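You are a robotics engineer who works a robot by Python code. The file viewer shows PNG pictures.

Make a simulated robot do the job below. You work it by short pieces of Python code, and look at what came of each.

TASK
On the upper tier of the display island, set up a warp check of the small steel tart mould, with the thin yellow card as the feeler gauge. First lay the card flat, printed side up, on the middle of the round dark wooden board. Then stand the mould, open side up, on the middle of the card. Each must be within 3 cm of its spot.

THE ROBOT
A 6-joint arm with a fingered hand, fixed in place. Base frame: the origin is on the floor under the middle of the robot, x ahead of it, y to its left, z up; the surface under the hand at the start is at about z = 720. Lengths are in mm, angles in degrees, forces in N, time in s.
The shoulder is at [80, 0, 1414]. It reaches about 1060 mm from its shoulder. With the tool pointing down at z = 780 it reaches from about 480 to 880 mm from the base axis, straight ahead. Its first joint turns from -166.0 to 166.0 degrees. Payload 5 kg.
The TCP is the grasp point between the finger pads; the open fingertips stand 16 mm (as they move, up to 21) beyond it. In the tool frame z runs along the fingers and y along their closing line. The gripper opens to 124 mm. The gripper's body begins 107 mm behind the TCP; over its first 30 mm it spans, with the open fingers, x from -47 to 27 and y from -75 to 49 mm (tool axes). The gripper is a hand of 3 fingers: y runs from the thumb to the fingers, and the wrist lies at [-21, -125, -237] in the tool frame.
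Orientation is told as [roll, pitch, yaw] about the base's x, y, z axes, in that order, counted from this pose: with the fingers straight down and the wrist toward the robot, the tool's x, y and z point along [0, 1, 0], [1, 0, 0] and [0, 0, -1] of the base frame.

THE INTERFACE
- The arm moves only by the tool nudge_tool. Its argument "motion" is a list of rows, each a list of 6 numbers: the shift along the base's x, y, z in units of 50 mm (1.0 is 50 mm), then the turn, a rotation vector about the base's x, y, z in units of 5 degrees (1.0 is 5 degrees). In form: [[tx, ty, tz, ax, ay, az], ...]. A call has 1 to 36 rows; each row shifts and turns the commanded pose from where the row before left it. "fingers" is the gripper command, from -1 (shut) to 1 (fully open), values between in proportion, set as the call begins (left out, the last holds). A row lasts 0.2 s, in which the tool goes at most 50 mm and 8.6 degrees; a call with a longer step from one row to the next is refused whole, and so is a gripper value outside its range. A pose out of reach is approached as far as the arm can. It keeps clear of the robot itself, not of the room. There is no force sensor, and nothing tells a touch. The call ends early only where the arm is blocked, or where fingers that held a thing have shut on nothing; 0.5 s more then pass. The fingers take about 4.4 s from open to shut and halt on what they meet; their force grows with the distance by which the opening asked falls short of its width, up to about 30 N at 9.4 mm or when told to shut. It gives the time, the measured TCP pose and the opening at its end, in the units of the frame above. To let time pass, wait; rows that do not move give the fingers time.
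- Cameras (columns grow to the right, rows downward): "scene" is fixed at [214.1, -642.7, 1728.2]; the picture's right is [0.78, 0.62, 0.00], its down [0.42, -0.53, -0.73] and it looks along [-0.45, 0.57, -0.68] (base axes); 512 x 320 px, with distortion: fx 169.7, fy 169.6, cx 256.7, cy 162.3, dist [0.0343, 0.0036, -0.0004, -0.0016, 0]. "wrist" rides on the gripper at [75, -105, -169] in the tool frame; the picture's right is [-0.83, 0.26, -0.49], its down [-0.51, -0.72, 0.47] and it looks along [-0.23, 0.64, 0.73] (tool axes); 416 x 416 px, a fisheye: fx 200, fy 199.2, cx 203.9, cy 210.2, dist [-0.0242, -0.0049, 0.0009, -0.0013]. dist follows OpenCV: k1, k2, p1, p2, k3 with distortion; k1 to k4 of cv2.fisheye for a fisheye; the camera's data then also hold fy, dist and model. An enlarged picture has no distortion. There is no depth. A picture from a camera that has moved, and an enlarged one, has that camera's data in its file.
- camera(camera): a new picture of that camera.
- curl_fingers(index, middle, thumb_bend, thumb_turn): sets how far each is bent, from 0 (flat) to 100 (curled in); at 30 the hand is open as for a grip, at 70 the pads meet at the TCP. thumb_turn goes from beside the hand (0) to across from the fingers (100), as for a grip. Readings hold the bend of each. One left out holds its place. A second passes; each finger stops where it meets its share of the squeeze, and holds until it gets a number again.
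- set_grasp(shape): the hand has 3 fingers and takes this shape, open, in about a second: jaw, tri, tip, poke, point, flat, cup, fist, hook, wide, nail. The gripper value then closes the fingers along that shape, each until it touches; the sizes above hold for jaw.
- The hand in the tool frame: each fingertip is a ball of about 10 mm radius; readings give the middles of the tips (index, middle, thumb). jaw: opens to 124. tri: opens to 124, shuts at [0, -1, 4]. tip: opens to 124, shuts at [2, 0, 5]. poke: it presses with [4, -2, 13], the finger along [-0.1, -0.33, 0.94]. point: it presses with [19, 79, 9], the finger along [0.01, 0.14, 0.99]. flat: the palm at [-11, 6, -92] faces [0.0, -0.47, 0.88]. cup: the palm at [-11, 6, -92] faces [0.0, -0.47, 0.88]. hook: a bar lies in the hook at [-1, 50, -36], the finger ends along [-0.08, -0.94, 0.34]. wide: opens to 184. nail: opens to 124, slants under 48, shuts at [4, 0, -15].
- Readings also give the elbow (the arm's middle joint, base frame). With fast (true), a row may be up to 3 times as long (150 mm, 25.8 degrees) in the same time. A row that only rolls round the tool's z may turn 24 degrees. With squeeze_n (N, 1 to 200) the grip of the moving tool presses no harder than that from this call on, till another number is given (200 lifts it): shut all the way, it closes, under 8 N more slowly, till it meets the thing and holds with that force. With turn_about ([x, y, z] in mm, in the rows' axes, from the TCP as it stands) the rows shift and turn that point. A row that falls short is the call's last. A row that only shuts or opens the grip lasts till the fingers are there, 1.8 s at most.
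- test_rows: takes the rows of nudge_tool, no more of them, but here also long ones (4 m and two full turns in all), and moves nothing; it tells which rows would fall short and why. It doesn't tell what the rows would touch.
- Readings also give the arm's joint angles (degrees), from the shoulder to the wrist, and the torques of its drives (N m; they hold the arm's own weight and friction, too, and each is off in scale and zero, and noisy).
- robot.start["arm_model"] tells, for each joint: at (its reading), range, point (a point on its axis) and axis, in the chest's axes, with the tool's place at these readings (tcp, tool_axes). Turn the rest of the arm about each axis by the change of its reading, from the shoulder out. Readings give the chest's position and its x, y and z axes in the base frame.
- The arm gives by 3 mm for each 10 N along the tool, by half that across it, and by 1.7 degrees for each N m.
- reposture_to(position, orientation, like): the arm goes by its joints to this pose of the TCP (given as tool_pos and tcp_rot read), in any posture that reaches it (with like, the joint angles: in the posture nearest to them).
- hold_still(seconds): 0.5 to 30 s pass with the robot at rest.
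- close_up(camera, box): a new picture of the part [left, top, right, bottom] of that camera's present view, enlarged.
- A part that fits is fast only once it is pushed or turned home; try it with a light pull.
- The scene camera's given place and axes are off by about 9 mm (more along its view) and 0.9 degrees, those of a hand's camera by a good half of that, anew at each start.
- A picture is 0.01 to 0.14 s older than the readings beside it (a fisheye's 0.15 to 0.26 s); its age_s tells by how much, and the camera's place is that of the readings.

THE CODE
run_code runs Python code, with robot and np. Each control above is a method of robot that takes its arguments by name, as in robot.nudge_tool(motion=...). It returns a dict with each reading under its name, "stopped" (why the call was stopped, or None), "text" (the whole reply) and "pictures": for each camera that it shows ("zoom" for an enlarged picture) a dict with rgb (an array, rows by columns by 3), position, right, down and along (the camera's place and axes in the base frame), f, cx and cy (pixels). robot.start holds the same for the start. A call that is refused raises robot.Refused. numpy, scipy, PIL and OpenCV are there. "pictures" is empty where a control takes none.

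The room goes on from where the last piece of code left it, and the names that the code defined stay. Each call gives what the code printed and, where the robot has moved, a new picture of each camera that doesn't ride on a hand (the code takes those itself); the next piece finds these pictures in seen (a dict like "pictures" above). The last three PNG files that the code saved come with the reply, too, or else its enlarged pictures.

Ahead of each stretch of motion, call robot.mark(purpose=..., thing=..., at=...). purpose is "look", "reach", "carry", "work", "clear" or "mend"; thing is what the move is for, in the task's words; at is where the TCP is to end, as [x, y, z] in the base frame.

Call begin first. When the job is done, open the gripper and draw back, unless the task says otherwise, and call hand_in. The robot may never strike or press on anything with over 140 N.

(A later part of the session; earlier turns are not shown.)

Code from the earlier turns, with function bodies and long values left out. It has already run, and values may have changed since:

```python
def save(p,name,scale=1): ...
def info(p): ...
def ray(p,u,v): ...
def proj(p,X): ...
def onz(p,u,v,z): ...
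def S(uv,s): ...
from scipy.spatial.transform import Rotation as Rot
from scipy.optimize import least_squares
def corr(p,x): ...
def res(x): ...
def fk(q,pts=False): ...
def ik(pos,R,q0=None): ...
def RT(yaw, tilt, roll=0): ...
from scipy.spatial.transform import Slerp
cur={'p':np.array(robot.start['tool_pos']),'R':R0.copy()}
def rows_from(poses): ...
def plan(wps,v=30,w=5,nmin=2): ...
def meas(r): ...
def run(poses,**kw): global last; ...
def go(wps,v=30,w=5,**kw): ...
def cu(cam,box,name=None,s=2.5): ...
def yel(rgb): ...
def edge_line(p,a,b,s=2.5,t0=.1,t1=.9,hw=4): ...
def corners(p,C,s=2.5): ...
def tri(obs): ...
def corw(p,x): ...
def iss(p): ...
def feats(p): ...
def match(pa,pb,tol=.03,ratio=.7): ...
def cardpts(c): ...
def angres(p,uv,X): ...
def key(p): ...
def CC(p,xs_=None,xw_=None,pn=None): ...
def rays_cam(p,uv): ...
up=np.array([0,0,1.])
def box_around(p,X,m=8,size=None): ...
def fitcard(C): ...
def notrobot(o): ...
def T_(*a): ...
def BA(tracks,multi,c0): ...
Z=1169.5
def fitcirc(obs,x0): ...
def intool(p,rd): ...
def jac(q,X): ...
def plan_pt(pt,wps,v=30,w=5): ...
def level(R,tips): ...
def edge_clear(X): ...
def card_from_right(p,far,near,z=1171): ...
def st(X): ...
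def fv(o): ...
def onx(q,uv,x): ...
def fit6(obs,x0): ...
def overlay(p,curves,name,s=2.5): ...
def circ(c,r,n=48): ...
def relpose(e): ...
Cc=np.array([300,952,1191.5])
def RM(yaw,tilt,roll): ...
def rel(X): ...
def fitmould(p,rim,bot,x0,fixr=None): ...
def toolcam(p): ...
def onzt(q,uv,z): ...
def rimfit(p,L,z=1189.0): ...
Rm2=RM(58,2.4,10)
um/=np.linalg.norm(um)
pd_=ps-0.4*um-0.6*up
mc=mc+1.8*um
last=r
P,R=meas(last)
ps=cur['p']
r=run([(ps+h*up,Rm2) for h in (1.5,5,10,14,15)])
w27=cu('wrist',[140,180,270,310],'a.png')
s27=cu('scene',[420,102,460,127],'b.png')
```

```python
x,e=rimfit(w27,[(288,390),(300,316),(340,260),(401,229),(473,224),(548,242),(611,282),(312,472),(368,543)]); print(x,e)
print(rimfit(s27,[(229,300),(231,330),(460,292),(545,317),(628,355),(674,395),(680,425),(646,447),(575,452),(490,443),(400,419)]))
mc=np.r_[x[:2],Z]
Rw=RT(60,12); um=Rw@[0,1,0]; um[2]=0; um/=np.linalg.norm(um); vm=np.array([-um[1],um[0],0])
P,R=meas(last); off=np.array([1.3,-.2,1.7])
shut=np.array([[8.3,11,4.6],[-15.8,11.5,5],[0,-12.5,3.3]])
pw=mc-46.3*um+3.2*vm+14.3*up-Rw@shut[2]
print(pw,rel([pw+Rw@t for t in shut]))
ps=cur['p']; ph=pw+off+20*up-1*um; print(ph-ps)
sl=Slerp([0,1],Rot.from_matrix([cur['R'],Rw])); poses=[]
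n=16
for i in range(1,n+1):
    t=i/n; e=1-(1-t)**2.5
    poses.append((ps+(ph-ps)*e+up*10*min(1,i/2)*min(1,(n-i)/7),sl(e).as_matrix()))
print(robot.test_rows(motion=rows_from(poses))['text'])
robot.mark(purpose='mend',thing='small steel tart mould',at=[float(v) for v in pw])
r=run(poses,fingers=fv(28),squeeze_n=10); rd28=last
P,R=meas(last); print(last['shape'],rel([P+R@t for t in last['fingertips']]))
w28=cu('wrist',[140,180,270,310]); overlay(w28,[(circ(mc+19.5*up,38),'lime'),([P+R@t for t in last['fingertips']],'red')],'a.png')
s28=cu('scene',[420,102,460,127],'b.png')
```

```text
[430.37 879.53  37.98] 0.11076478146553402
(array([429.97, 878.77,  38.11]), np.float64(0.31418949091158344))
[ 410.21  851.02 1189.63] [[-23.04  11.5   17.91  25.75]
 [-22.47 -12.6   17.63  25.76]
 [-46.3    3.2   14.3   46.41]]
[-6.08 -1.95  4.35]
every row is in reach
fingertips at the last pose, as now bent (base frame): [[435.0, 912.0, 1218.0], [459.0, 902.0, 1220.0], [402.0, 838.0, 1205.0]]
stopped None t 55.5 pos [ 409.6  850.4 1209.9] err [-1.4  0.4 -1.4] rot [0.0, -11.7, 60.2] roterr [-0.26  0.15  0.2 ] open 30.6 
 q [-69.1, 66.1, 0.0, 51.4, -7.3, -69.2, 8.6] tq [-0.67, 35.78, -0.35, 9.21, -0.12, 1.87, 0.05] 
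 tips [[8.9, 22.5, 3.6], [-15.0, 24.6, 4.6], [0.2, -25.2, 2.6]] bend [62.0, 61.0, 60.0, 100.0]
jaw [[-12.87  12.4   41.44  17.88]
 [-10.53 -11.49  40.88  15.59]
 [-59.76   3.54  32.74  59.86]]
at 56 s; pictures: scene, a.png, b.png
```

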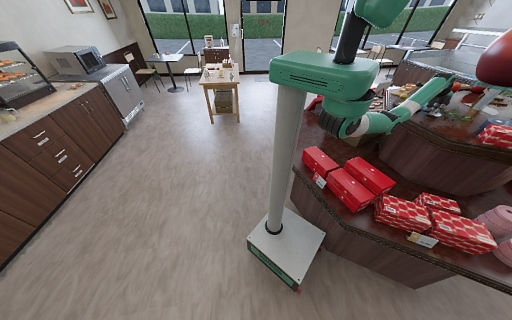

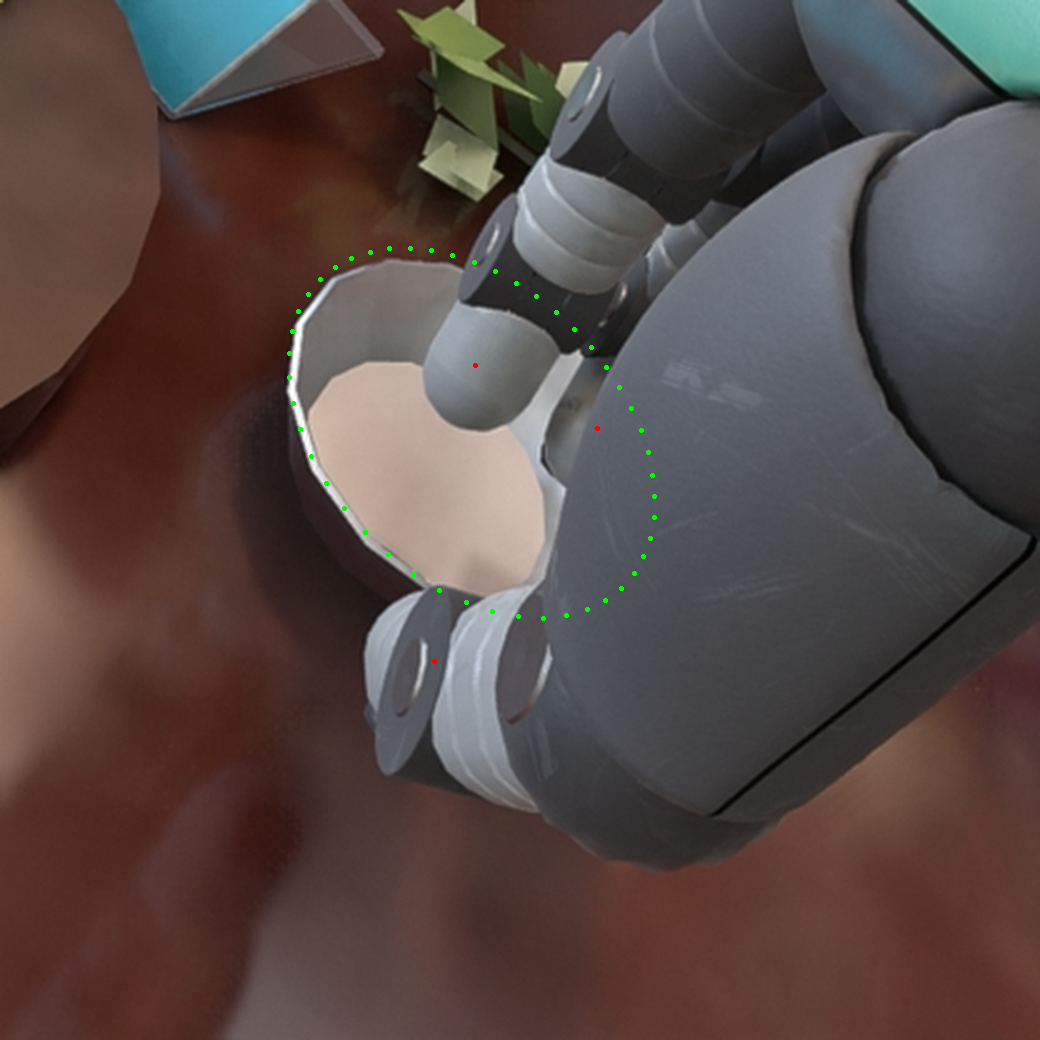

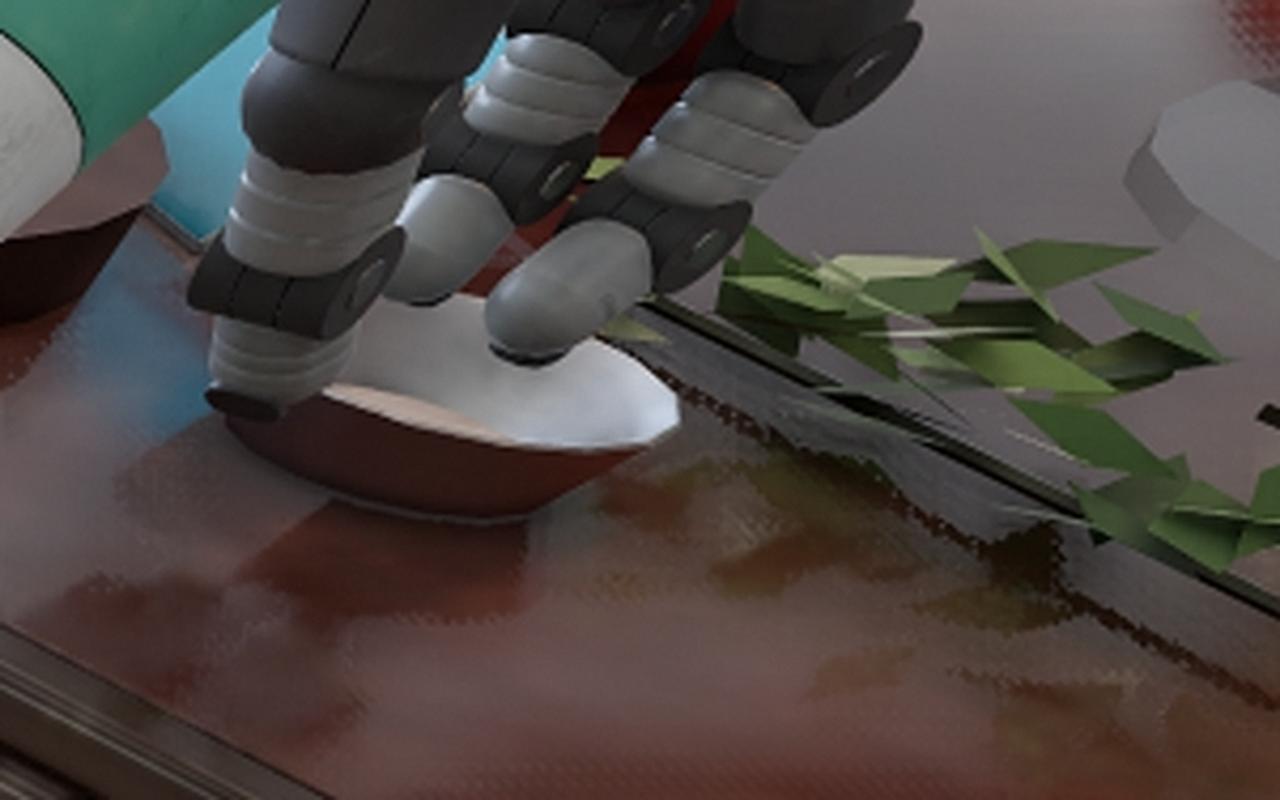

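```python
ps=cur['p']; Rw=RT(60,11)
dv=-19.3*up+1.0*um-0.4*vm
robot.mark(purpose='reach',thing='small steel tart mould',at=[float(v) for v in ps+dv])
r=run([(ps+dv*t,Rw) for t in (.15,.45,.75,.93,1)],fingers=fv(18)); 
P,R=meas(last); a_=rel([P+R@t for t in last['fingertips']]); print(a_)
w29=cu('wrist',[140,180,270,310],'a.png')
s29=cu('scene',[424,108,452,125],'b.png')
```

```text
stopped None t 57.0 pos [ 412.3  850.4 1190.2] err [ 0.4 -0.2 -1.8] rot [-0.3, -10.9, 60.1] roterr [-0.23 -0.21  0.04] open 16.7 
 q [-69.0, 65.8, 0.0, 49.5, -7.3, -67.9, 8.6] tq [-0.78, 35.75, -0.24, 9.13, -0.07, 1.86, 0.03] 
 tips [[7.7, 15.5, 3.3], [-16.5, 15.7, 4.1], [1.2, -12.3, 1.7]] bend [68.0, 67.0, 65.0, 100.0]
[[-18.42   8.79  20.35  20.41]
 [-18.05 -15.41  19.73  23.73]
 [-46.01   2.25  16.7   46.07]]
at 57 s; pictures: scene, a.png, b.png
```

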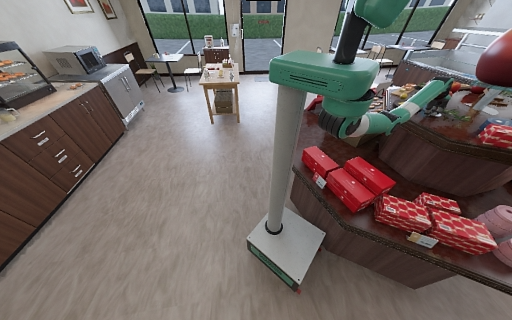

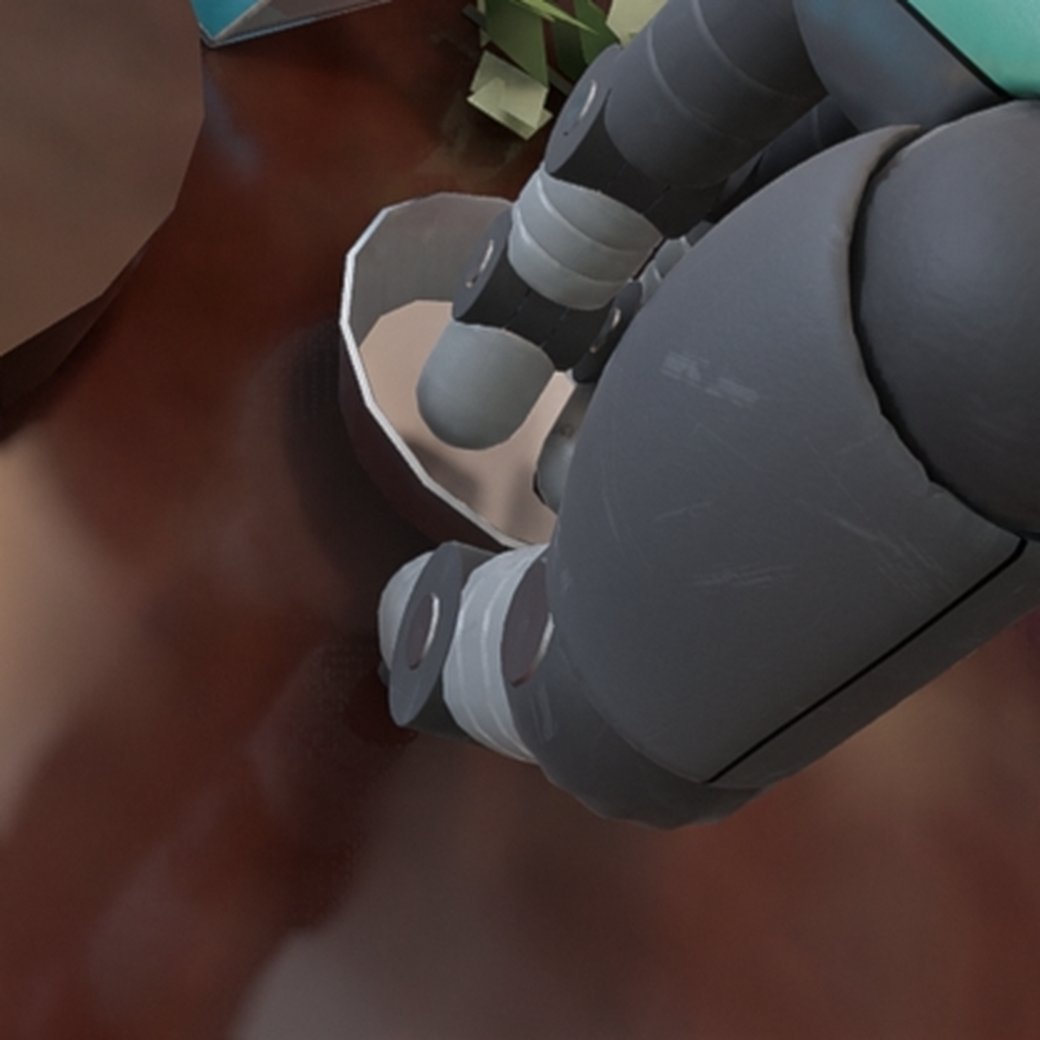

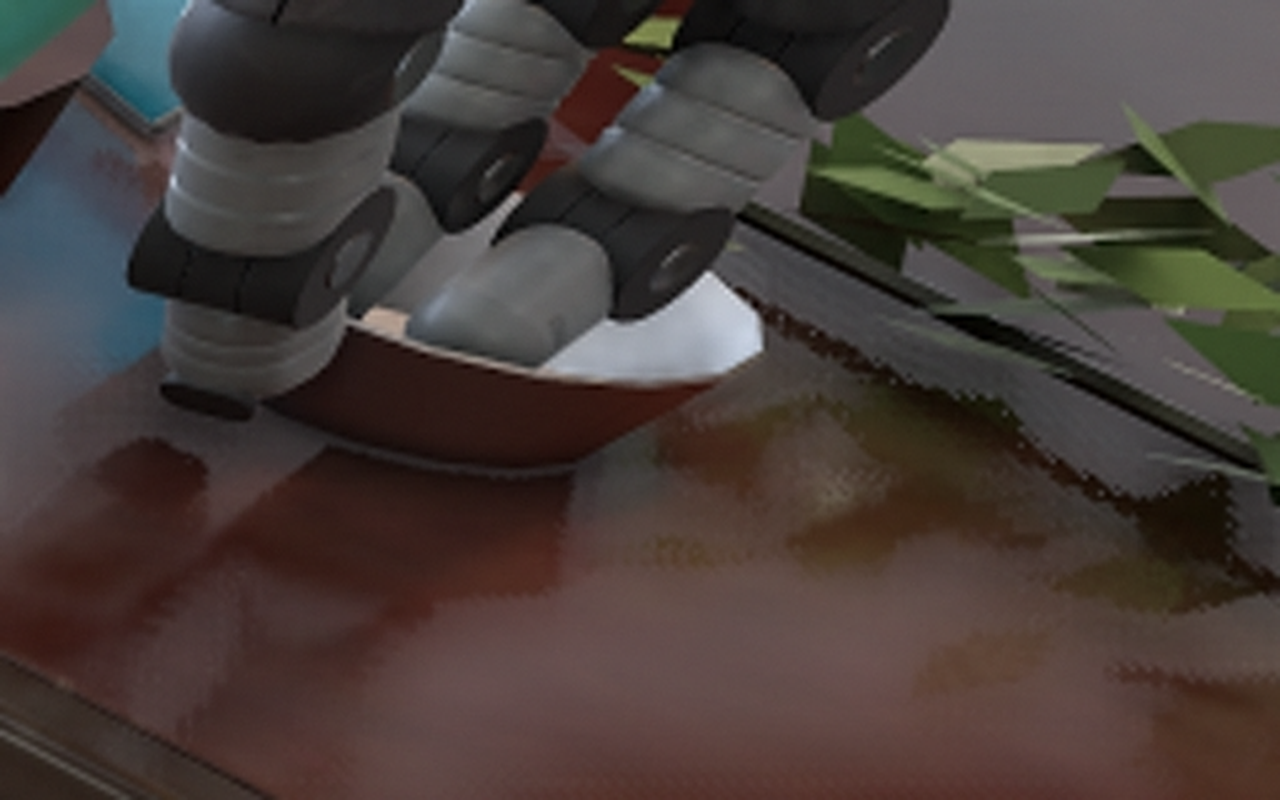

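```python
pe=cur['p']-3.0*up+2.2*vm
r=run([(pe,Rw)])
r=run([(pe,Rw)]*2,fingers=-1,squeeze_n=7); rd30=last
P,R=meas(last); a_=rel([P+R@t for t in last['fingertips']]); print(a_)
w30=cu('wrist',[140,180,270,310],'a.png')
s30=cu('scene',[424,108,452,125],'b.png')
```

```text
stopped None t 57.7 pos [ 409.8  851.5 1189. ] err [-0.2 -0.2 -0. ] rot [-0.3, -10.9, 60.1] roterr [-0.23 -0.21  0.04] open 18.4 
 q [-69.2, 65.9, 0.0, 49.0, -7.4, -67.7, 8.8] tq [-1.96, 32.65, -0.38, 7.25, 0.42, 1.28, 0.05] 
 tips [[6.9, 18.4, 4.6], [-16.7, 19.4, 4.1], [-0.8, -18.7, 3.0]] bend [64.0, 64.0, 64.0, 100.0]
stopped None t 58.9 pos [ 409.   852.3 1188.8] err [-1.   0.6 -0.2] rot [-0.2, -10.9, 60.1] roterr [-0.18 -0.12  0.06] open 3.2 
 q [-69.2, 65.8, 0.0, 49.2, -7.4, -67.6, 8.9] tq [-0.9, 32.67, -0.53, 8.22, -0.09, 1.42, 0.06] 
 tips [[9.2, 9.7, 4.8], [-15.8, 9.6, 5.0], [0.7, -13.0, 3.2]] bend [70.0, 70.0, 68.0, 100.0]
[[-23.84  14.09  16.39  27.69]
 [-23.87 -10.91  16.26  26.25]
 [-46.42   5.56  13.7   46.75]]
at 59 s; pictures: scene, a.png, b.png
```

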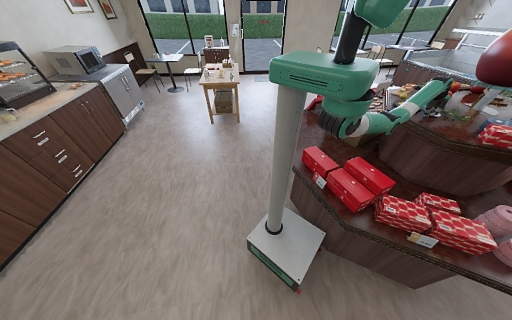

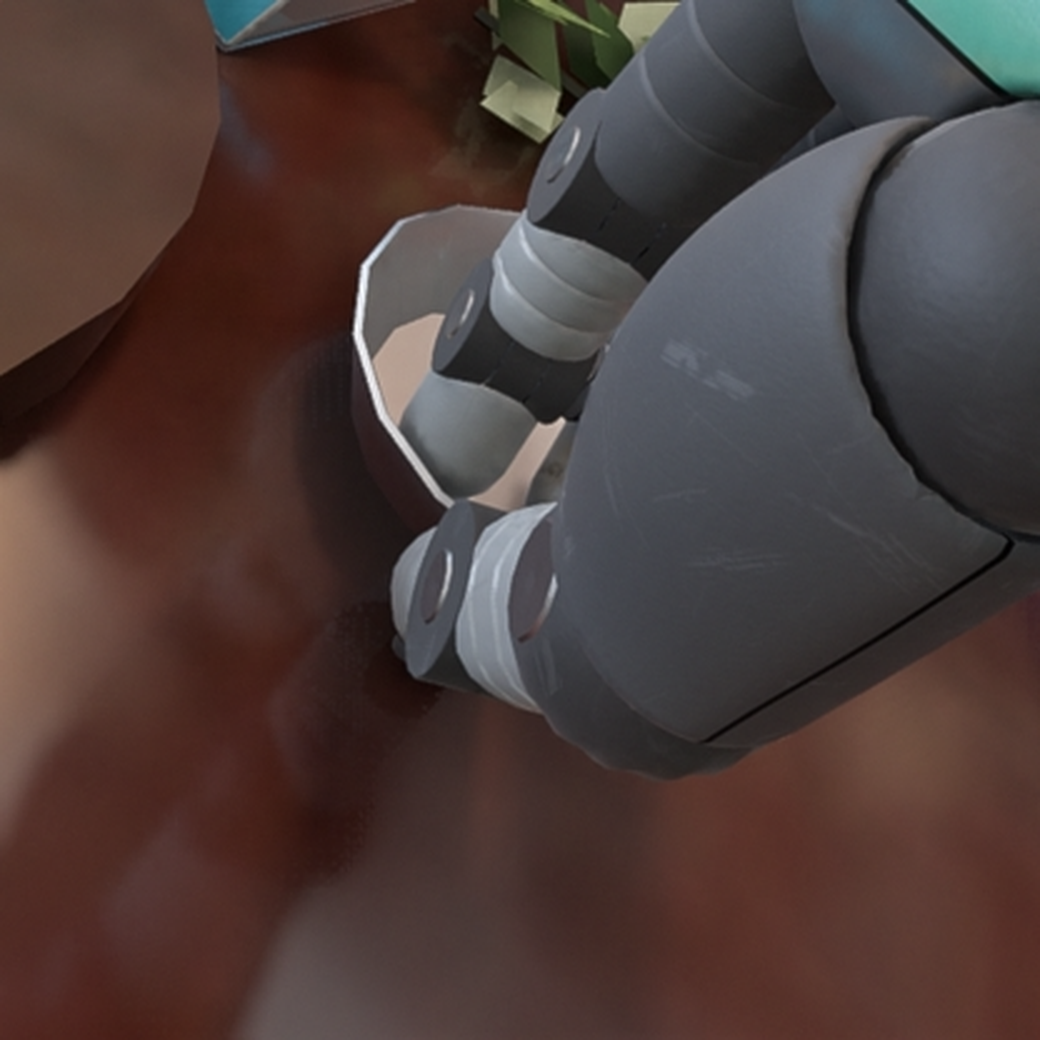

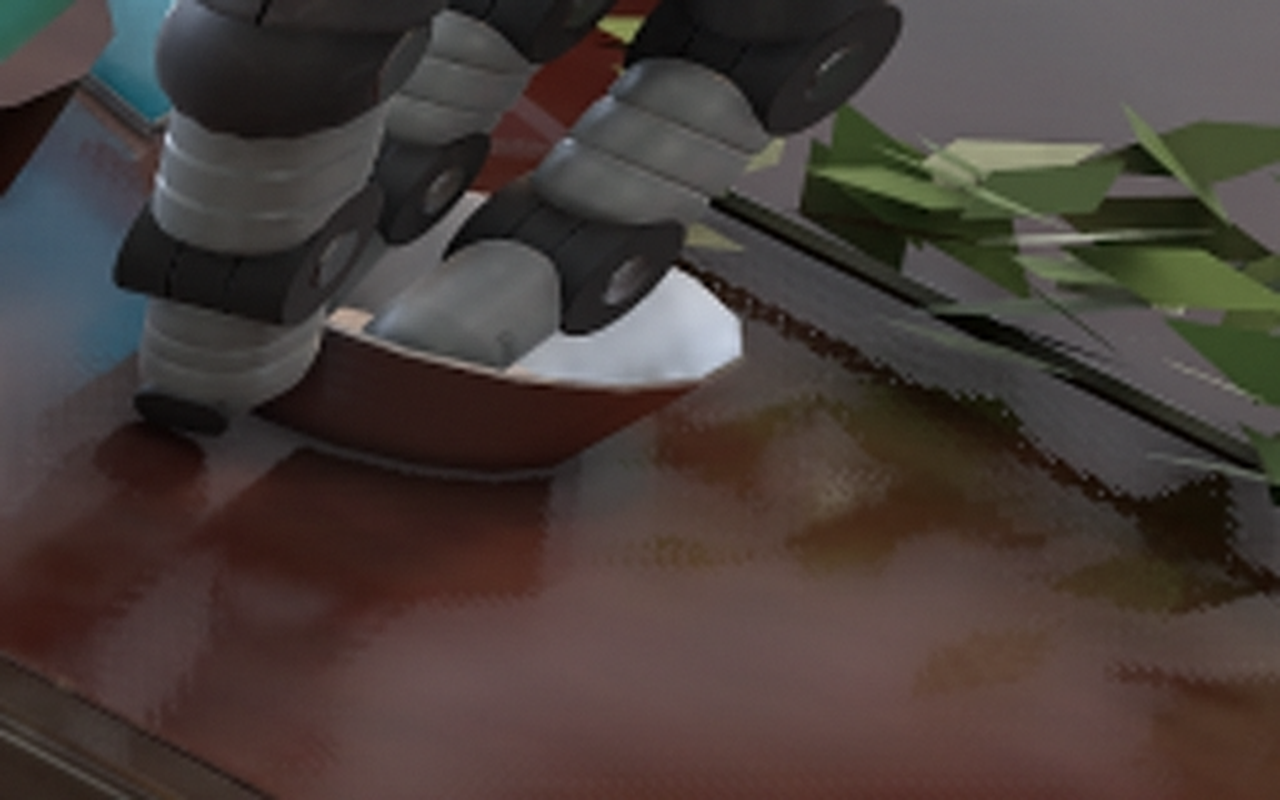

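```python
ps=cur['p']
robot.mark(purpose='carry',thing='small steel tart mould',at=[285.,920.,1212.])
r=run([(ps+h*up,Rw) for h in (0,.5,2,5,10,16,21,23)]); rd31=last
w31=cu('wrist',[140,180,270,310],'a.png')
s31=cu('scene',[424,105,456,125],'b.png')
```

```text
stopped None t 60.8 pos [ 408.7  851.4 1211. ] err [-1.3 -0.3 -1. ] rot [-0.3, -10.8, 60.1] roterr [-0.32 -0.16  0.04] open 4.0 
 q [-69.2, 67.4, 0.0, 49.3, -7.3, -69.4, 8.6] tq [-0.79, 36.35, -0.39, 9.08, -0.03, 1.74, 0.02] 
 tips [[9.2, 9.7, 4.8], [-15.5, 10.9, 5.3], [-0.3, -11.3, 3.7]] bend [70.0, 69.0, 68.0, 100.0]
at 61 s; pictures: scene, a.png, b.png
```

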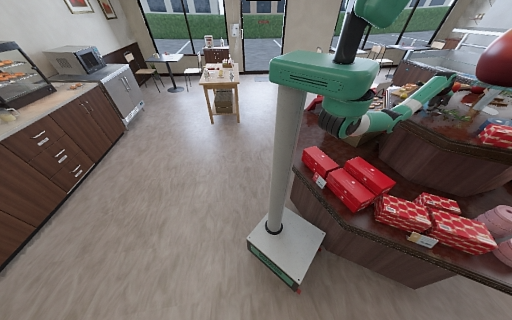

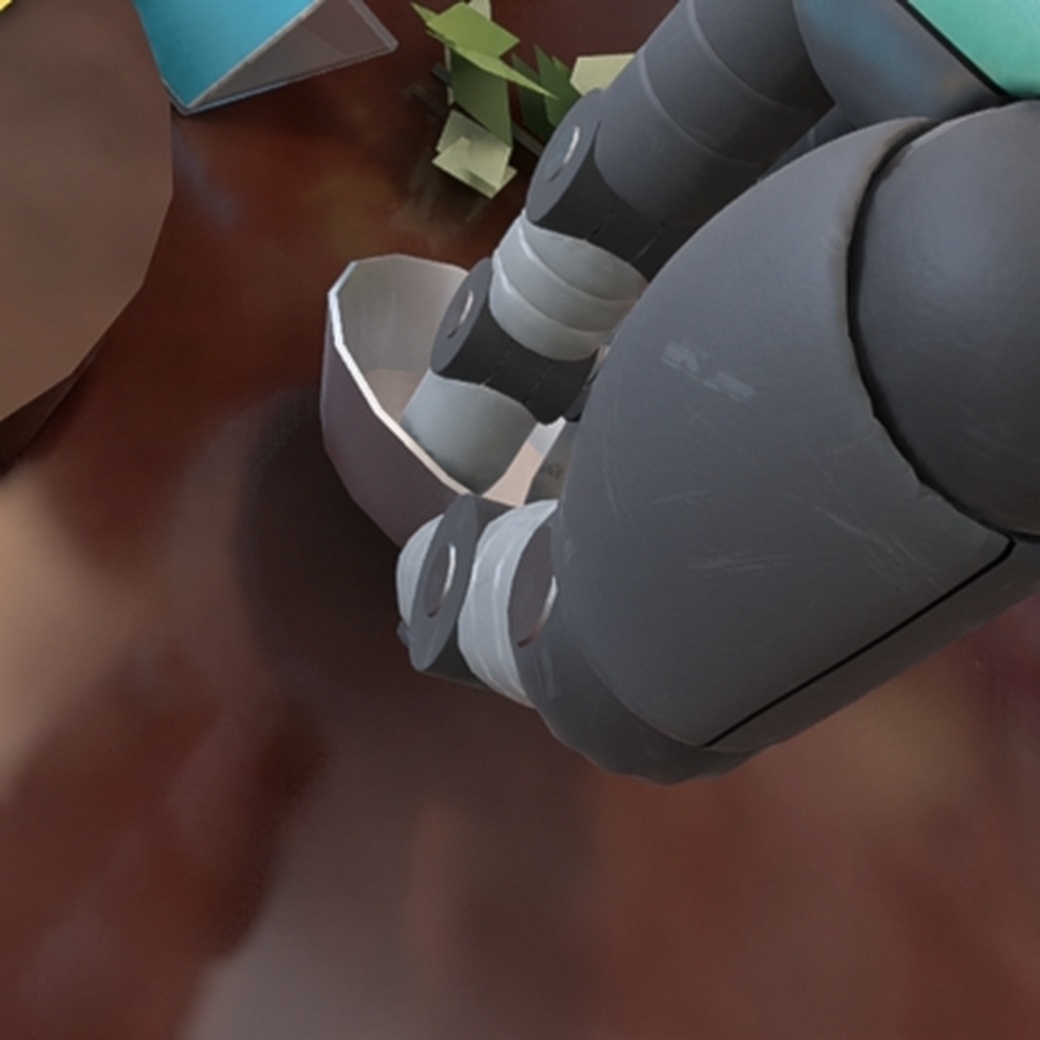

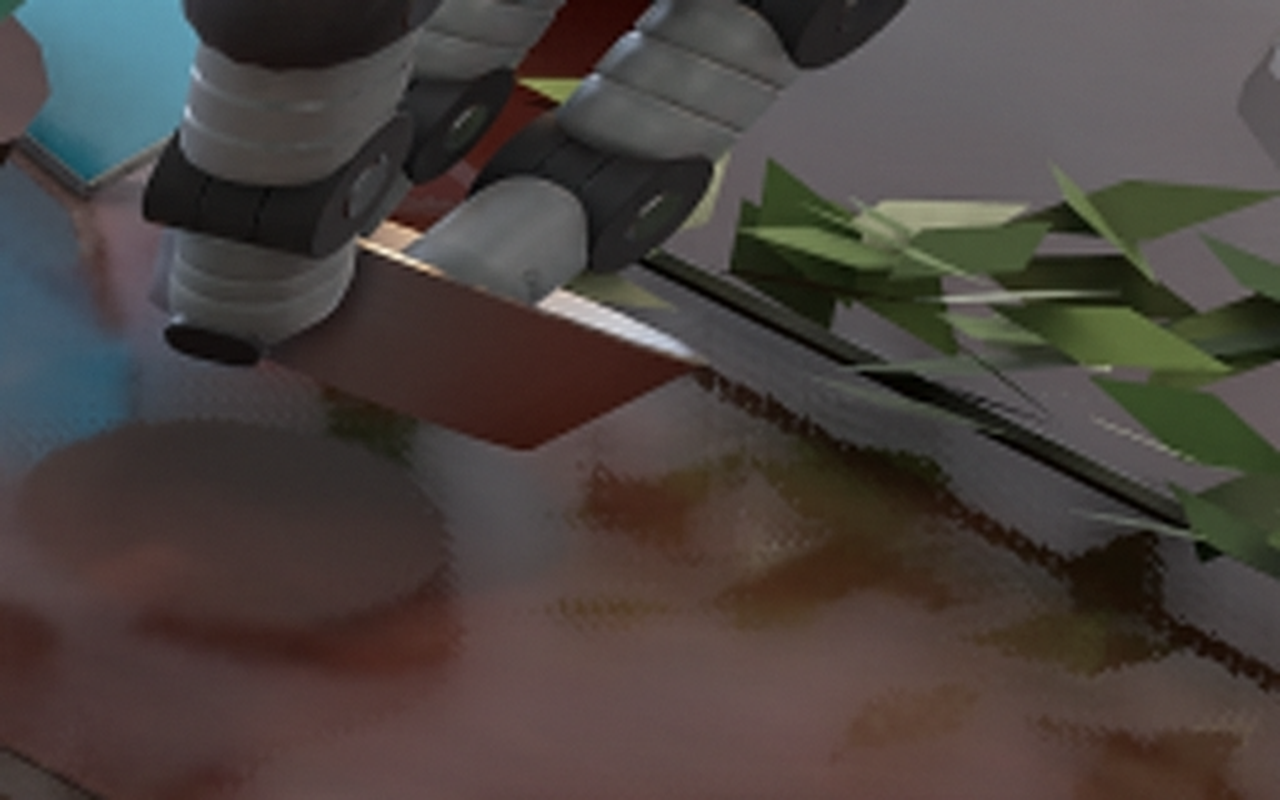

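```python
def fitm(obs,x0):
    def f(x):
        Rr=Rot.from_rotvec(np.radians([x[3],x[4],0])).as_matrix(); r=[]
        for p,L,rad,h in obs:
            q=CC(p); a=np.linspace(0,2*np.pi,240); U=np.array([proj(q,x[:3]+Rr@[rad*np.cos(t),rad*np.sin(t),h]) for t in a])
            for u in L:
                u=np.array(S(u,2.5)); k=np.argmin(np.linalg.norm((U[:-1]+U[1:])/2-u,axis=1)); t=U[k+1]-U[k]; t/=np.linalg.norm(t); e=u-U[k]; r.append(t[0]*e[1]-t[1]*e[0])
        return np.array(r)
    s=least_squares(f,x0); return s.x,s.fun,Rot.from_rotvec(np.radians([s.x[3],s.x[4],0])).as_matrix()
x,f,Rmo=fitm([(w31,[(328,292),(351,261),(396,254),(460,268),(335,346),(376,414),(450,487)],38,0),(s31,[(702,367),(672,338),(560,288),(600,333),(480,292),(370,247)],37.7,0),(s31,[(525,451),(400,412),(285,367)],29.5,-19.5),(w31,[(319,400),(325,450),(352,502)],29.5,-19.5)],[425,875,1200,-15,9])
print(x,f,'tilt',np.hypot(x[3],x[4]),np.degrees(np.arctan2(Rmo[1,2],Rmo[0,2])))
P,R=meas(last); tp=np.array([P+R@t for t in last['fingertips']]); loc=(tp-x[:3])@Rmo; print('r',np.hypot(loc[:,0],loc[:,1]),'hc',loc[:,2]+19.5)
aa=np.linspace(0,2*np.pi,48,endpoint=False)
botw=np.array([x[:3]+Rmo@[29.5*np.cos(t),29.5*np.sin(t),-19.5] for t in aa]); rimw=np.array([x[:3]+Rmo@[38*np.cos(t),38*np.sin(t),0] for t in aa])
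print('lowest',botw[:,2].min()-Z)
bott=(botw-P)@R; rimt=(rimw-P)@R; axt=R.T@Rmo[:,2]; print(bott.mean(0),axt)
overlay(w31,[(rimw,'lime'),(botw,'red')],'a.png'); overlay(s31,[(rimw,'lime'),(botw,'red')],'b.png')
for tl in (11,18,21,24,27,30):
    Rx=RT(65,tl); b=bott@Rx.T; th=Rx@last['fingertips'][2]; print(tl,'bottom lo/hi',b[:,2].min().round(1),b[:,2].max().round(1),'thumb',(th[2]-13.3).round(1))
```

```text
[ 435.69  885.13 1194.48  -14.96    4.31] [-0.05  1.26  0.16 -0.87 -1.64 -1.64  0.01 -1.35  4.85  8.34 -3.36 -3.29  0.94 -1.6  -4.19 -0.79 -0.14  0.44  2.45] tilt 15.571784220624167 73.95027528139828
r [37.96 34.69 54.45] hc [25.19 23.79 16.44]
lowest -1.7241024749489497
[-7.62 30.33 41.77] [ 0.06  0.44 -0.9 ]
11 bottom lo/hi -43.0 -27.4 thumb -19.1
18 bottom lo/hi -34.8 -25.9 thumb -20.3
21 bottom lo/hi -31.2 -25.0 thumb -20.8
24 bottom lo/hi -27.8 -23.8 thumb -21.3
27 bottom lo/hi -25.3 -21.6 thumb -21.7
30 bottom lo/hi -23.7 -18.3 thumb -22.2
at 61 s; pictures: a.png, b.png
```

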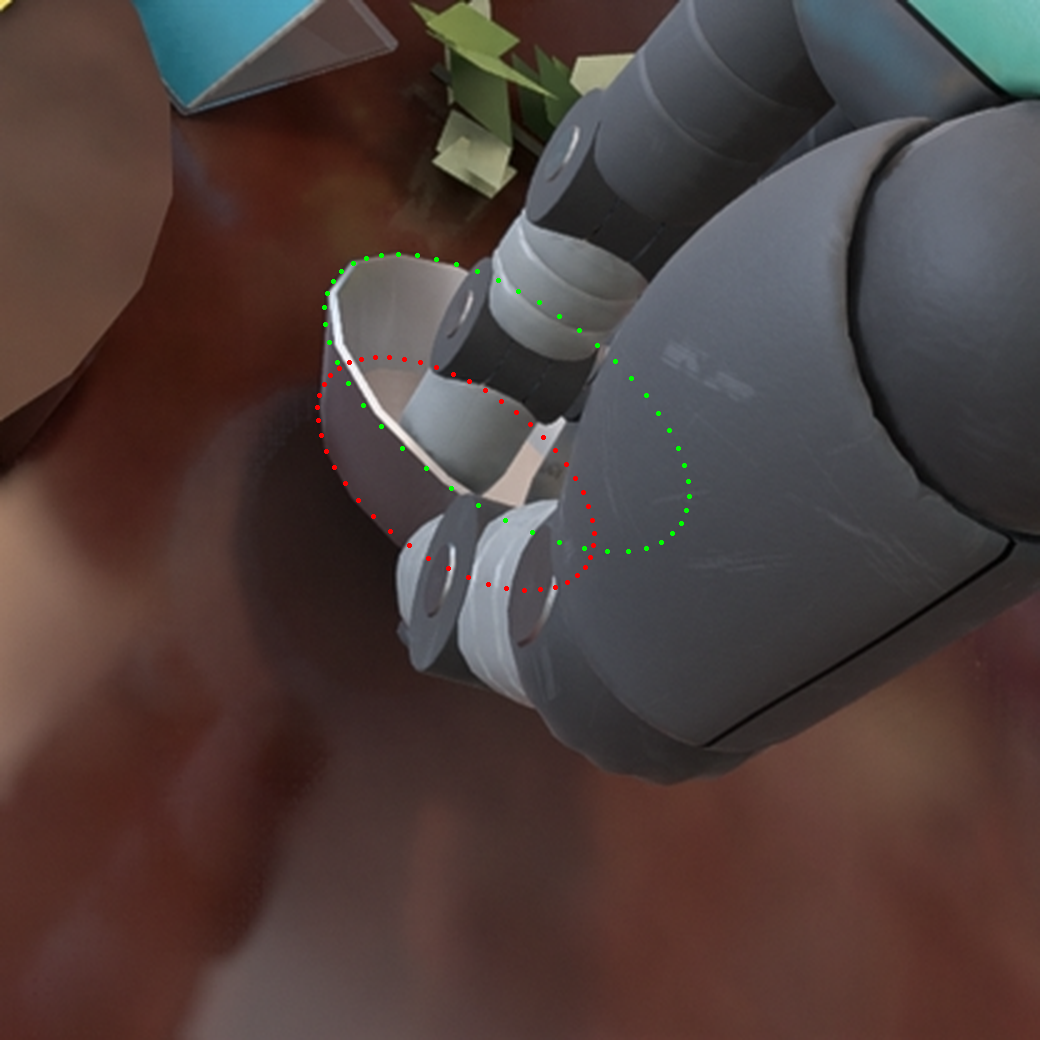

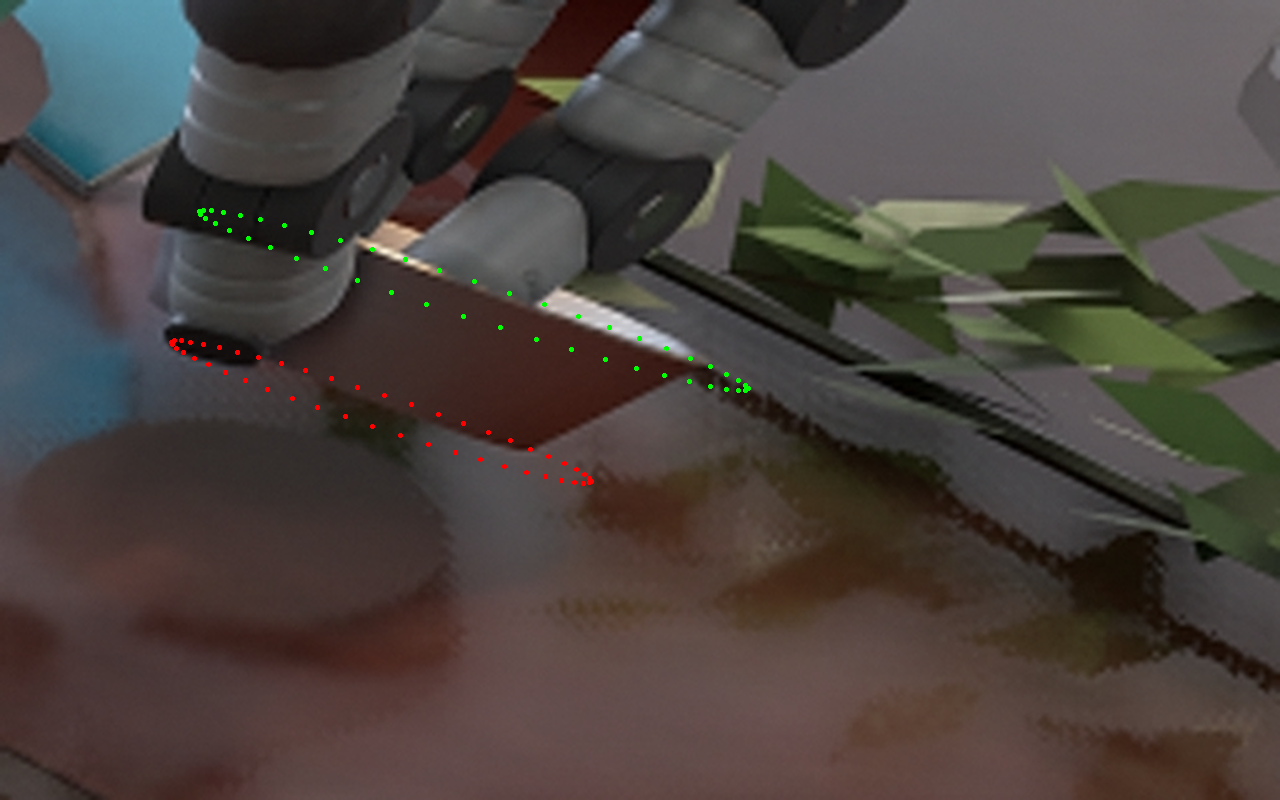

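```python
def fitm(obs,x0):
    a=np.linspace(0,2*np.pi,1500)
    def f(x):
        Rr=Rot.from_rotvec(np.radians([x[3],x[4],0])).as_matrix(); r=[]
        for p,L,rad,h in obs:
            q=CC(p); X=x[:3]+np.c_[rad*np.cos(a),rad*np.sin(a),h+0*a]@Rr.T-q['position']
            U=np.c_[X@q['right'],X@q['down']]/(X@q['along'])[:,None]*q['f']+[q['cx'],q['cy']]
            for u in L:
                u=np.array(S(u,2.5)); d=U[1:]-U[:-1]; t=np.clip(((u-U[:-1])*d).sum(1)/(d*d).sum(1),0,1)
                r.append(np.linalg.norm(U[:-1]+t[:,None]*d-u,axis=1).min())
        return np.array(r)
    s=least_squares(f,x0); return s.x,s.fun,Rot.from_rotvec(np.radians([s.x[3],s.x[4],0])).as_matrix()
x,f,Rmo=fitm([(w31,[(328,292),(351,261),(396,254),(460,268),(335,346),(376,414),(450,487)],38,0),(s31,[(702,367),(672,338),(560,288),(600,333),(480,292),(370,247)],37.7,0),(s31,[(528,450),(400,412),(285,367)],29.5,-19.5),(w31,[(319,400),(325,450),(352,502)],29.5,-19.5)],[428,876,1200,-16,9])
print(x,f,'tilt',np.hypot(x[3],x[4]),np.degrees(np.arctan2(Rmo[1,2],Rmo[0,2])))
loc=(tp-x[:3])@Rmo; print('r',np.hypot(loc[:,0],loc[:,1]),'hc',loc[:,2]+19.5)
botw=np.array([x[:3]+Rmo@[29.5*np.cos(t),29.5*np.sin(t),-19.5] for t in aa]); rimw=np.array([x[:3]+Rmo@[38*np.cos(t),38*np.sin(t),0] for t in aa])
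print('lowest',botw[:,2].min()-Z)
bott=(botw-P)@R; rimt=(rimw-P)@R; axt=R.T@Rmo[:,2]; print(bott.mean(0),axt)
overlay(w31,[(rimw,'lime'),(botw,'red')],'a.png'); overlay(s31,[(rimw,'lime'),(botw,'red')],'b.png')
for tl in (11,18,21,24,27,30):
    Rx=RT(65,tl); b=bott@Rx.T; th=Rx@last['fingertips'][2]; print(tl,'bottom lo/hi',b[:,2].min().round(1),b[:,2].max().round(1),'thumb',(th[2]-13.3).round(1))
```

```text
[ 430.76  879.26 1200.9   -14.96    7.18] [0.71 0.73 0.13 0.13 0.33 0.04 0.04 0.71 0.39 0.68 0.64 0.22 1.39 0.37 1.24 1.05 1.16 0.87 0.58] tilt 16.594436962966736 64.36126604129979
r [29.49 26.57 45.2 ] hc [19.62 19.32 10.79]
lowest 4.304677095560237
[-5.47 23.68 33.85] [ 0.02  0.46 -0.89]
11 bottom lo/hi -37.0 -20.4 thumb -19.1
18 bottom lo/hi -29.7 -20.1 thumb -20.3
21 bottom lo/hi -26.4 -19.8 thumb -20.8
24 bottom lo/hi -23.1 -19.5 thumb -21.3
27 bottom lo/hi -19.9 -18.9 thumb -21.7
30 bottom lo/hi -18.9 -16.0 thumb -22.2
at 61 s; pictures: a.png, b.png
```

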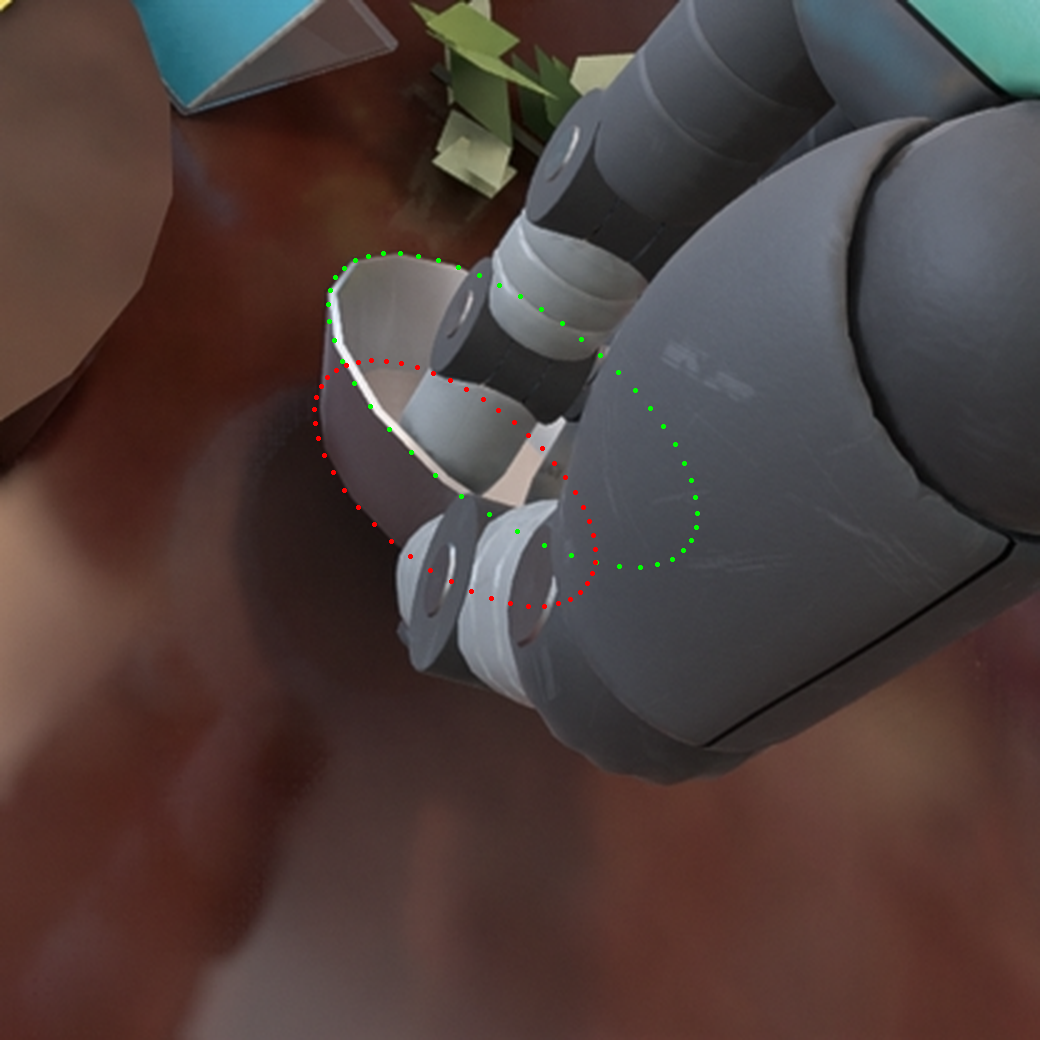

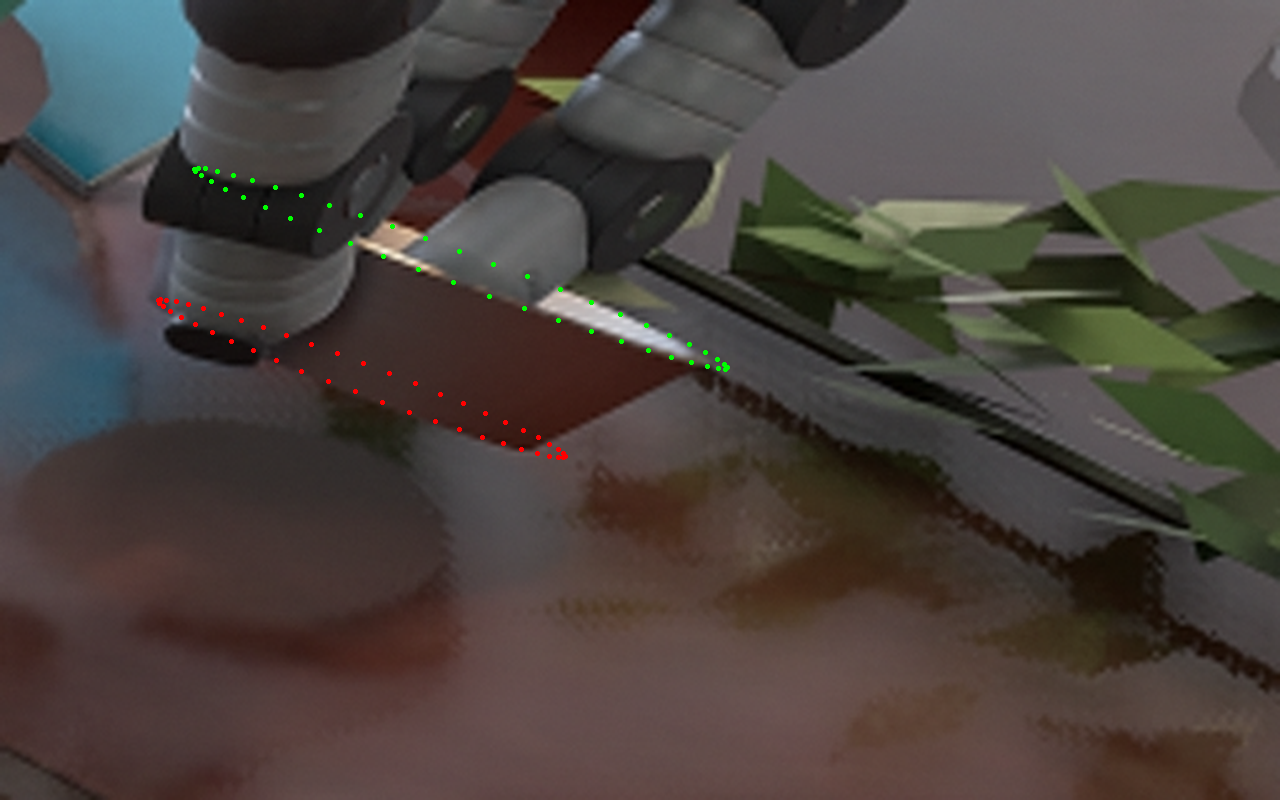

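```python
MB=np.array([-4.5,21.7,31.2]); bott=bott-bott.mean(0)+MB
Rq=RT(61,21); lo=(bott@Rq.T)[:,2].min()
pq=Cc-Rq@MB; pq[2]=Cc[2]-lo; pq+=np.array([1.8,0,1.3]); print(pq)
ps=cur['p']
poses=plan([(ps+np.array([-12,-2,15]),RT(60,17)),((ps+pq)/2*[1,1,0]+[-6,-10,1232],Rq),(pq+np.array([12,-8,15]),Rq),(pq+8*up,Rq)],v=15,w=4); poses.append(poses[-1])
print([((p+R_@MB)[:2].round().tolist(),round((p[2]+(bott@R_.T)[:,2].min())-1191.5)) for p,R_ in poses])
print(robot.test_rows(motion=rows_from(poses))['text'])
robot.mark(purpose='carry',thing='small steel tart mould',at=[float(v) for v in pq])
r=run(poses); rd32=last
w32=cu('wrist',[120,170,270,320],'a.png')
s32=cu('scene',[392,92,432,117],'b.png')
```

```text
[ 282.62  926.68 1217.45]
[([425.0, 873.0], -9), ([420.0, 873.0], 3), ([411.0, 874.0], 8), ([399.0, 880.0], 11), ([385.0, 888.0], 13), ([371.0, 897.0], 15), ([358.0, 905.0], 16), ([347.0, 915.0], 16), ([336.0, 925.0], 16), ([325.0, 935.0], 16), ([314.0, 944.0], 16), ([306.0, 950.0], 12), ([302.0, 952.0], 9), ([302.0, 952.0], 9)]
every row is in reach
fingertips at the last pose, as now bent (base frame): [[279.0, 941.0, 1223.0], [302.0, 930.0, 1224.0], [277.0, 918.0, 1217.0]]
stopped None t 64.1 pos [ 282.8  927.3 1224.8] err [ 0.2  0.6 -0.6] rot [-0.2, -20.9, 61.1] roterr [-0.18 -0.12  0.03] open 2.4 
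 q [-80.5, 67.4, 0.0, 46.3, -19.3, -58.9, 20.8] tq [-0.53, 36.94, -0.32, 9.79, -0.48, 2.09, 0.08] 
 tips [[9.1, 9.2, 5.2], [-15.2, 10.0, 5.1], [0.2, -11.8, 4.0]] bend [70.0, 70.0, 69.0, 100.0]
at 64 s; pictures: scene, a.png, b.png
```

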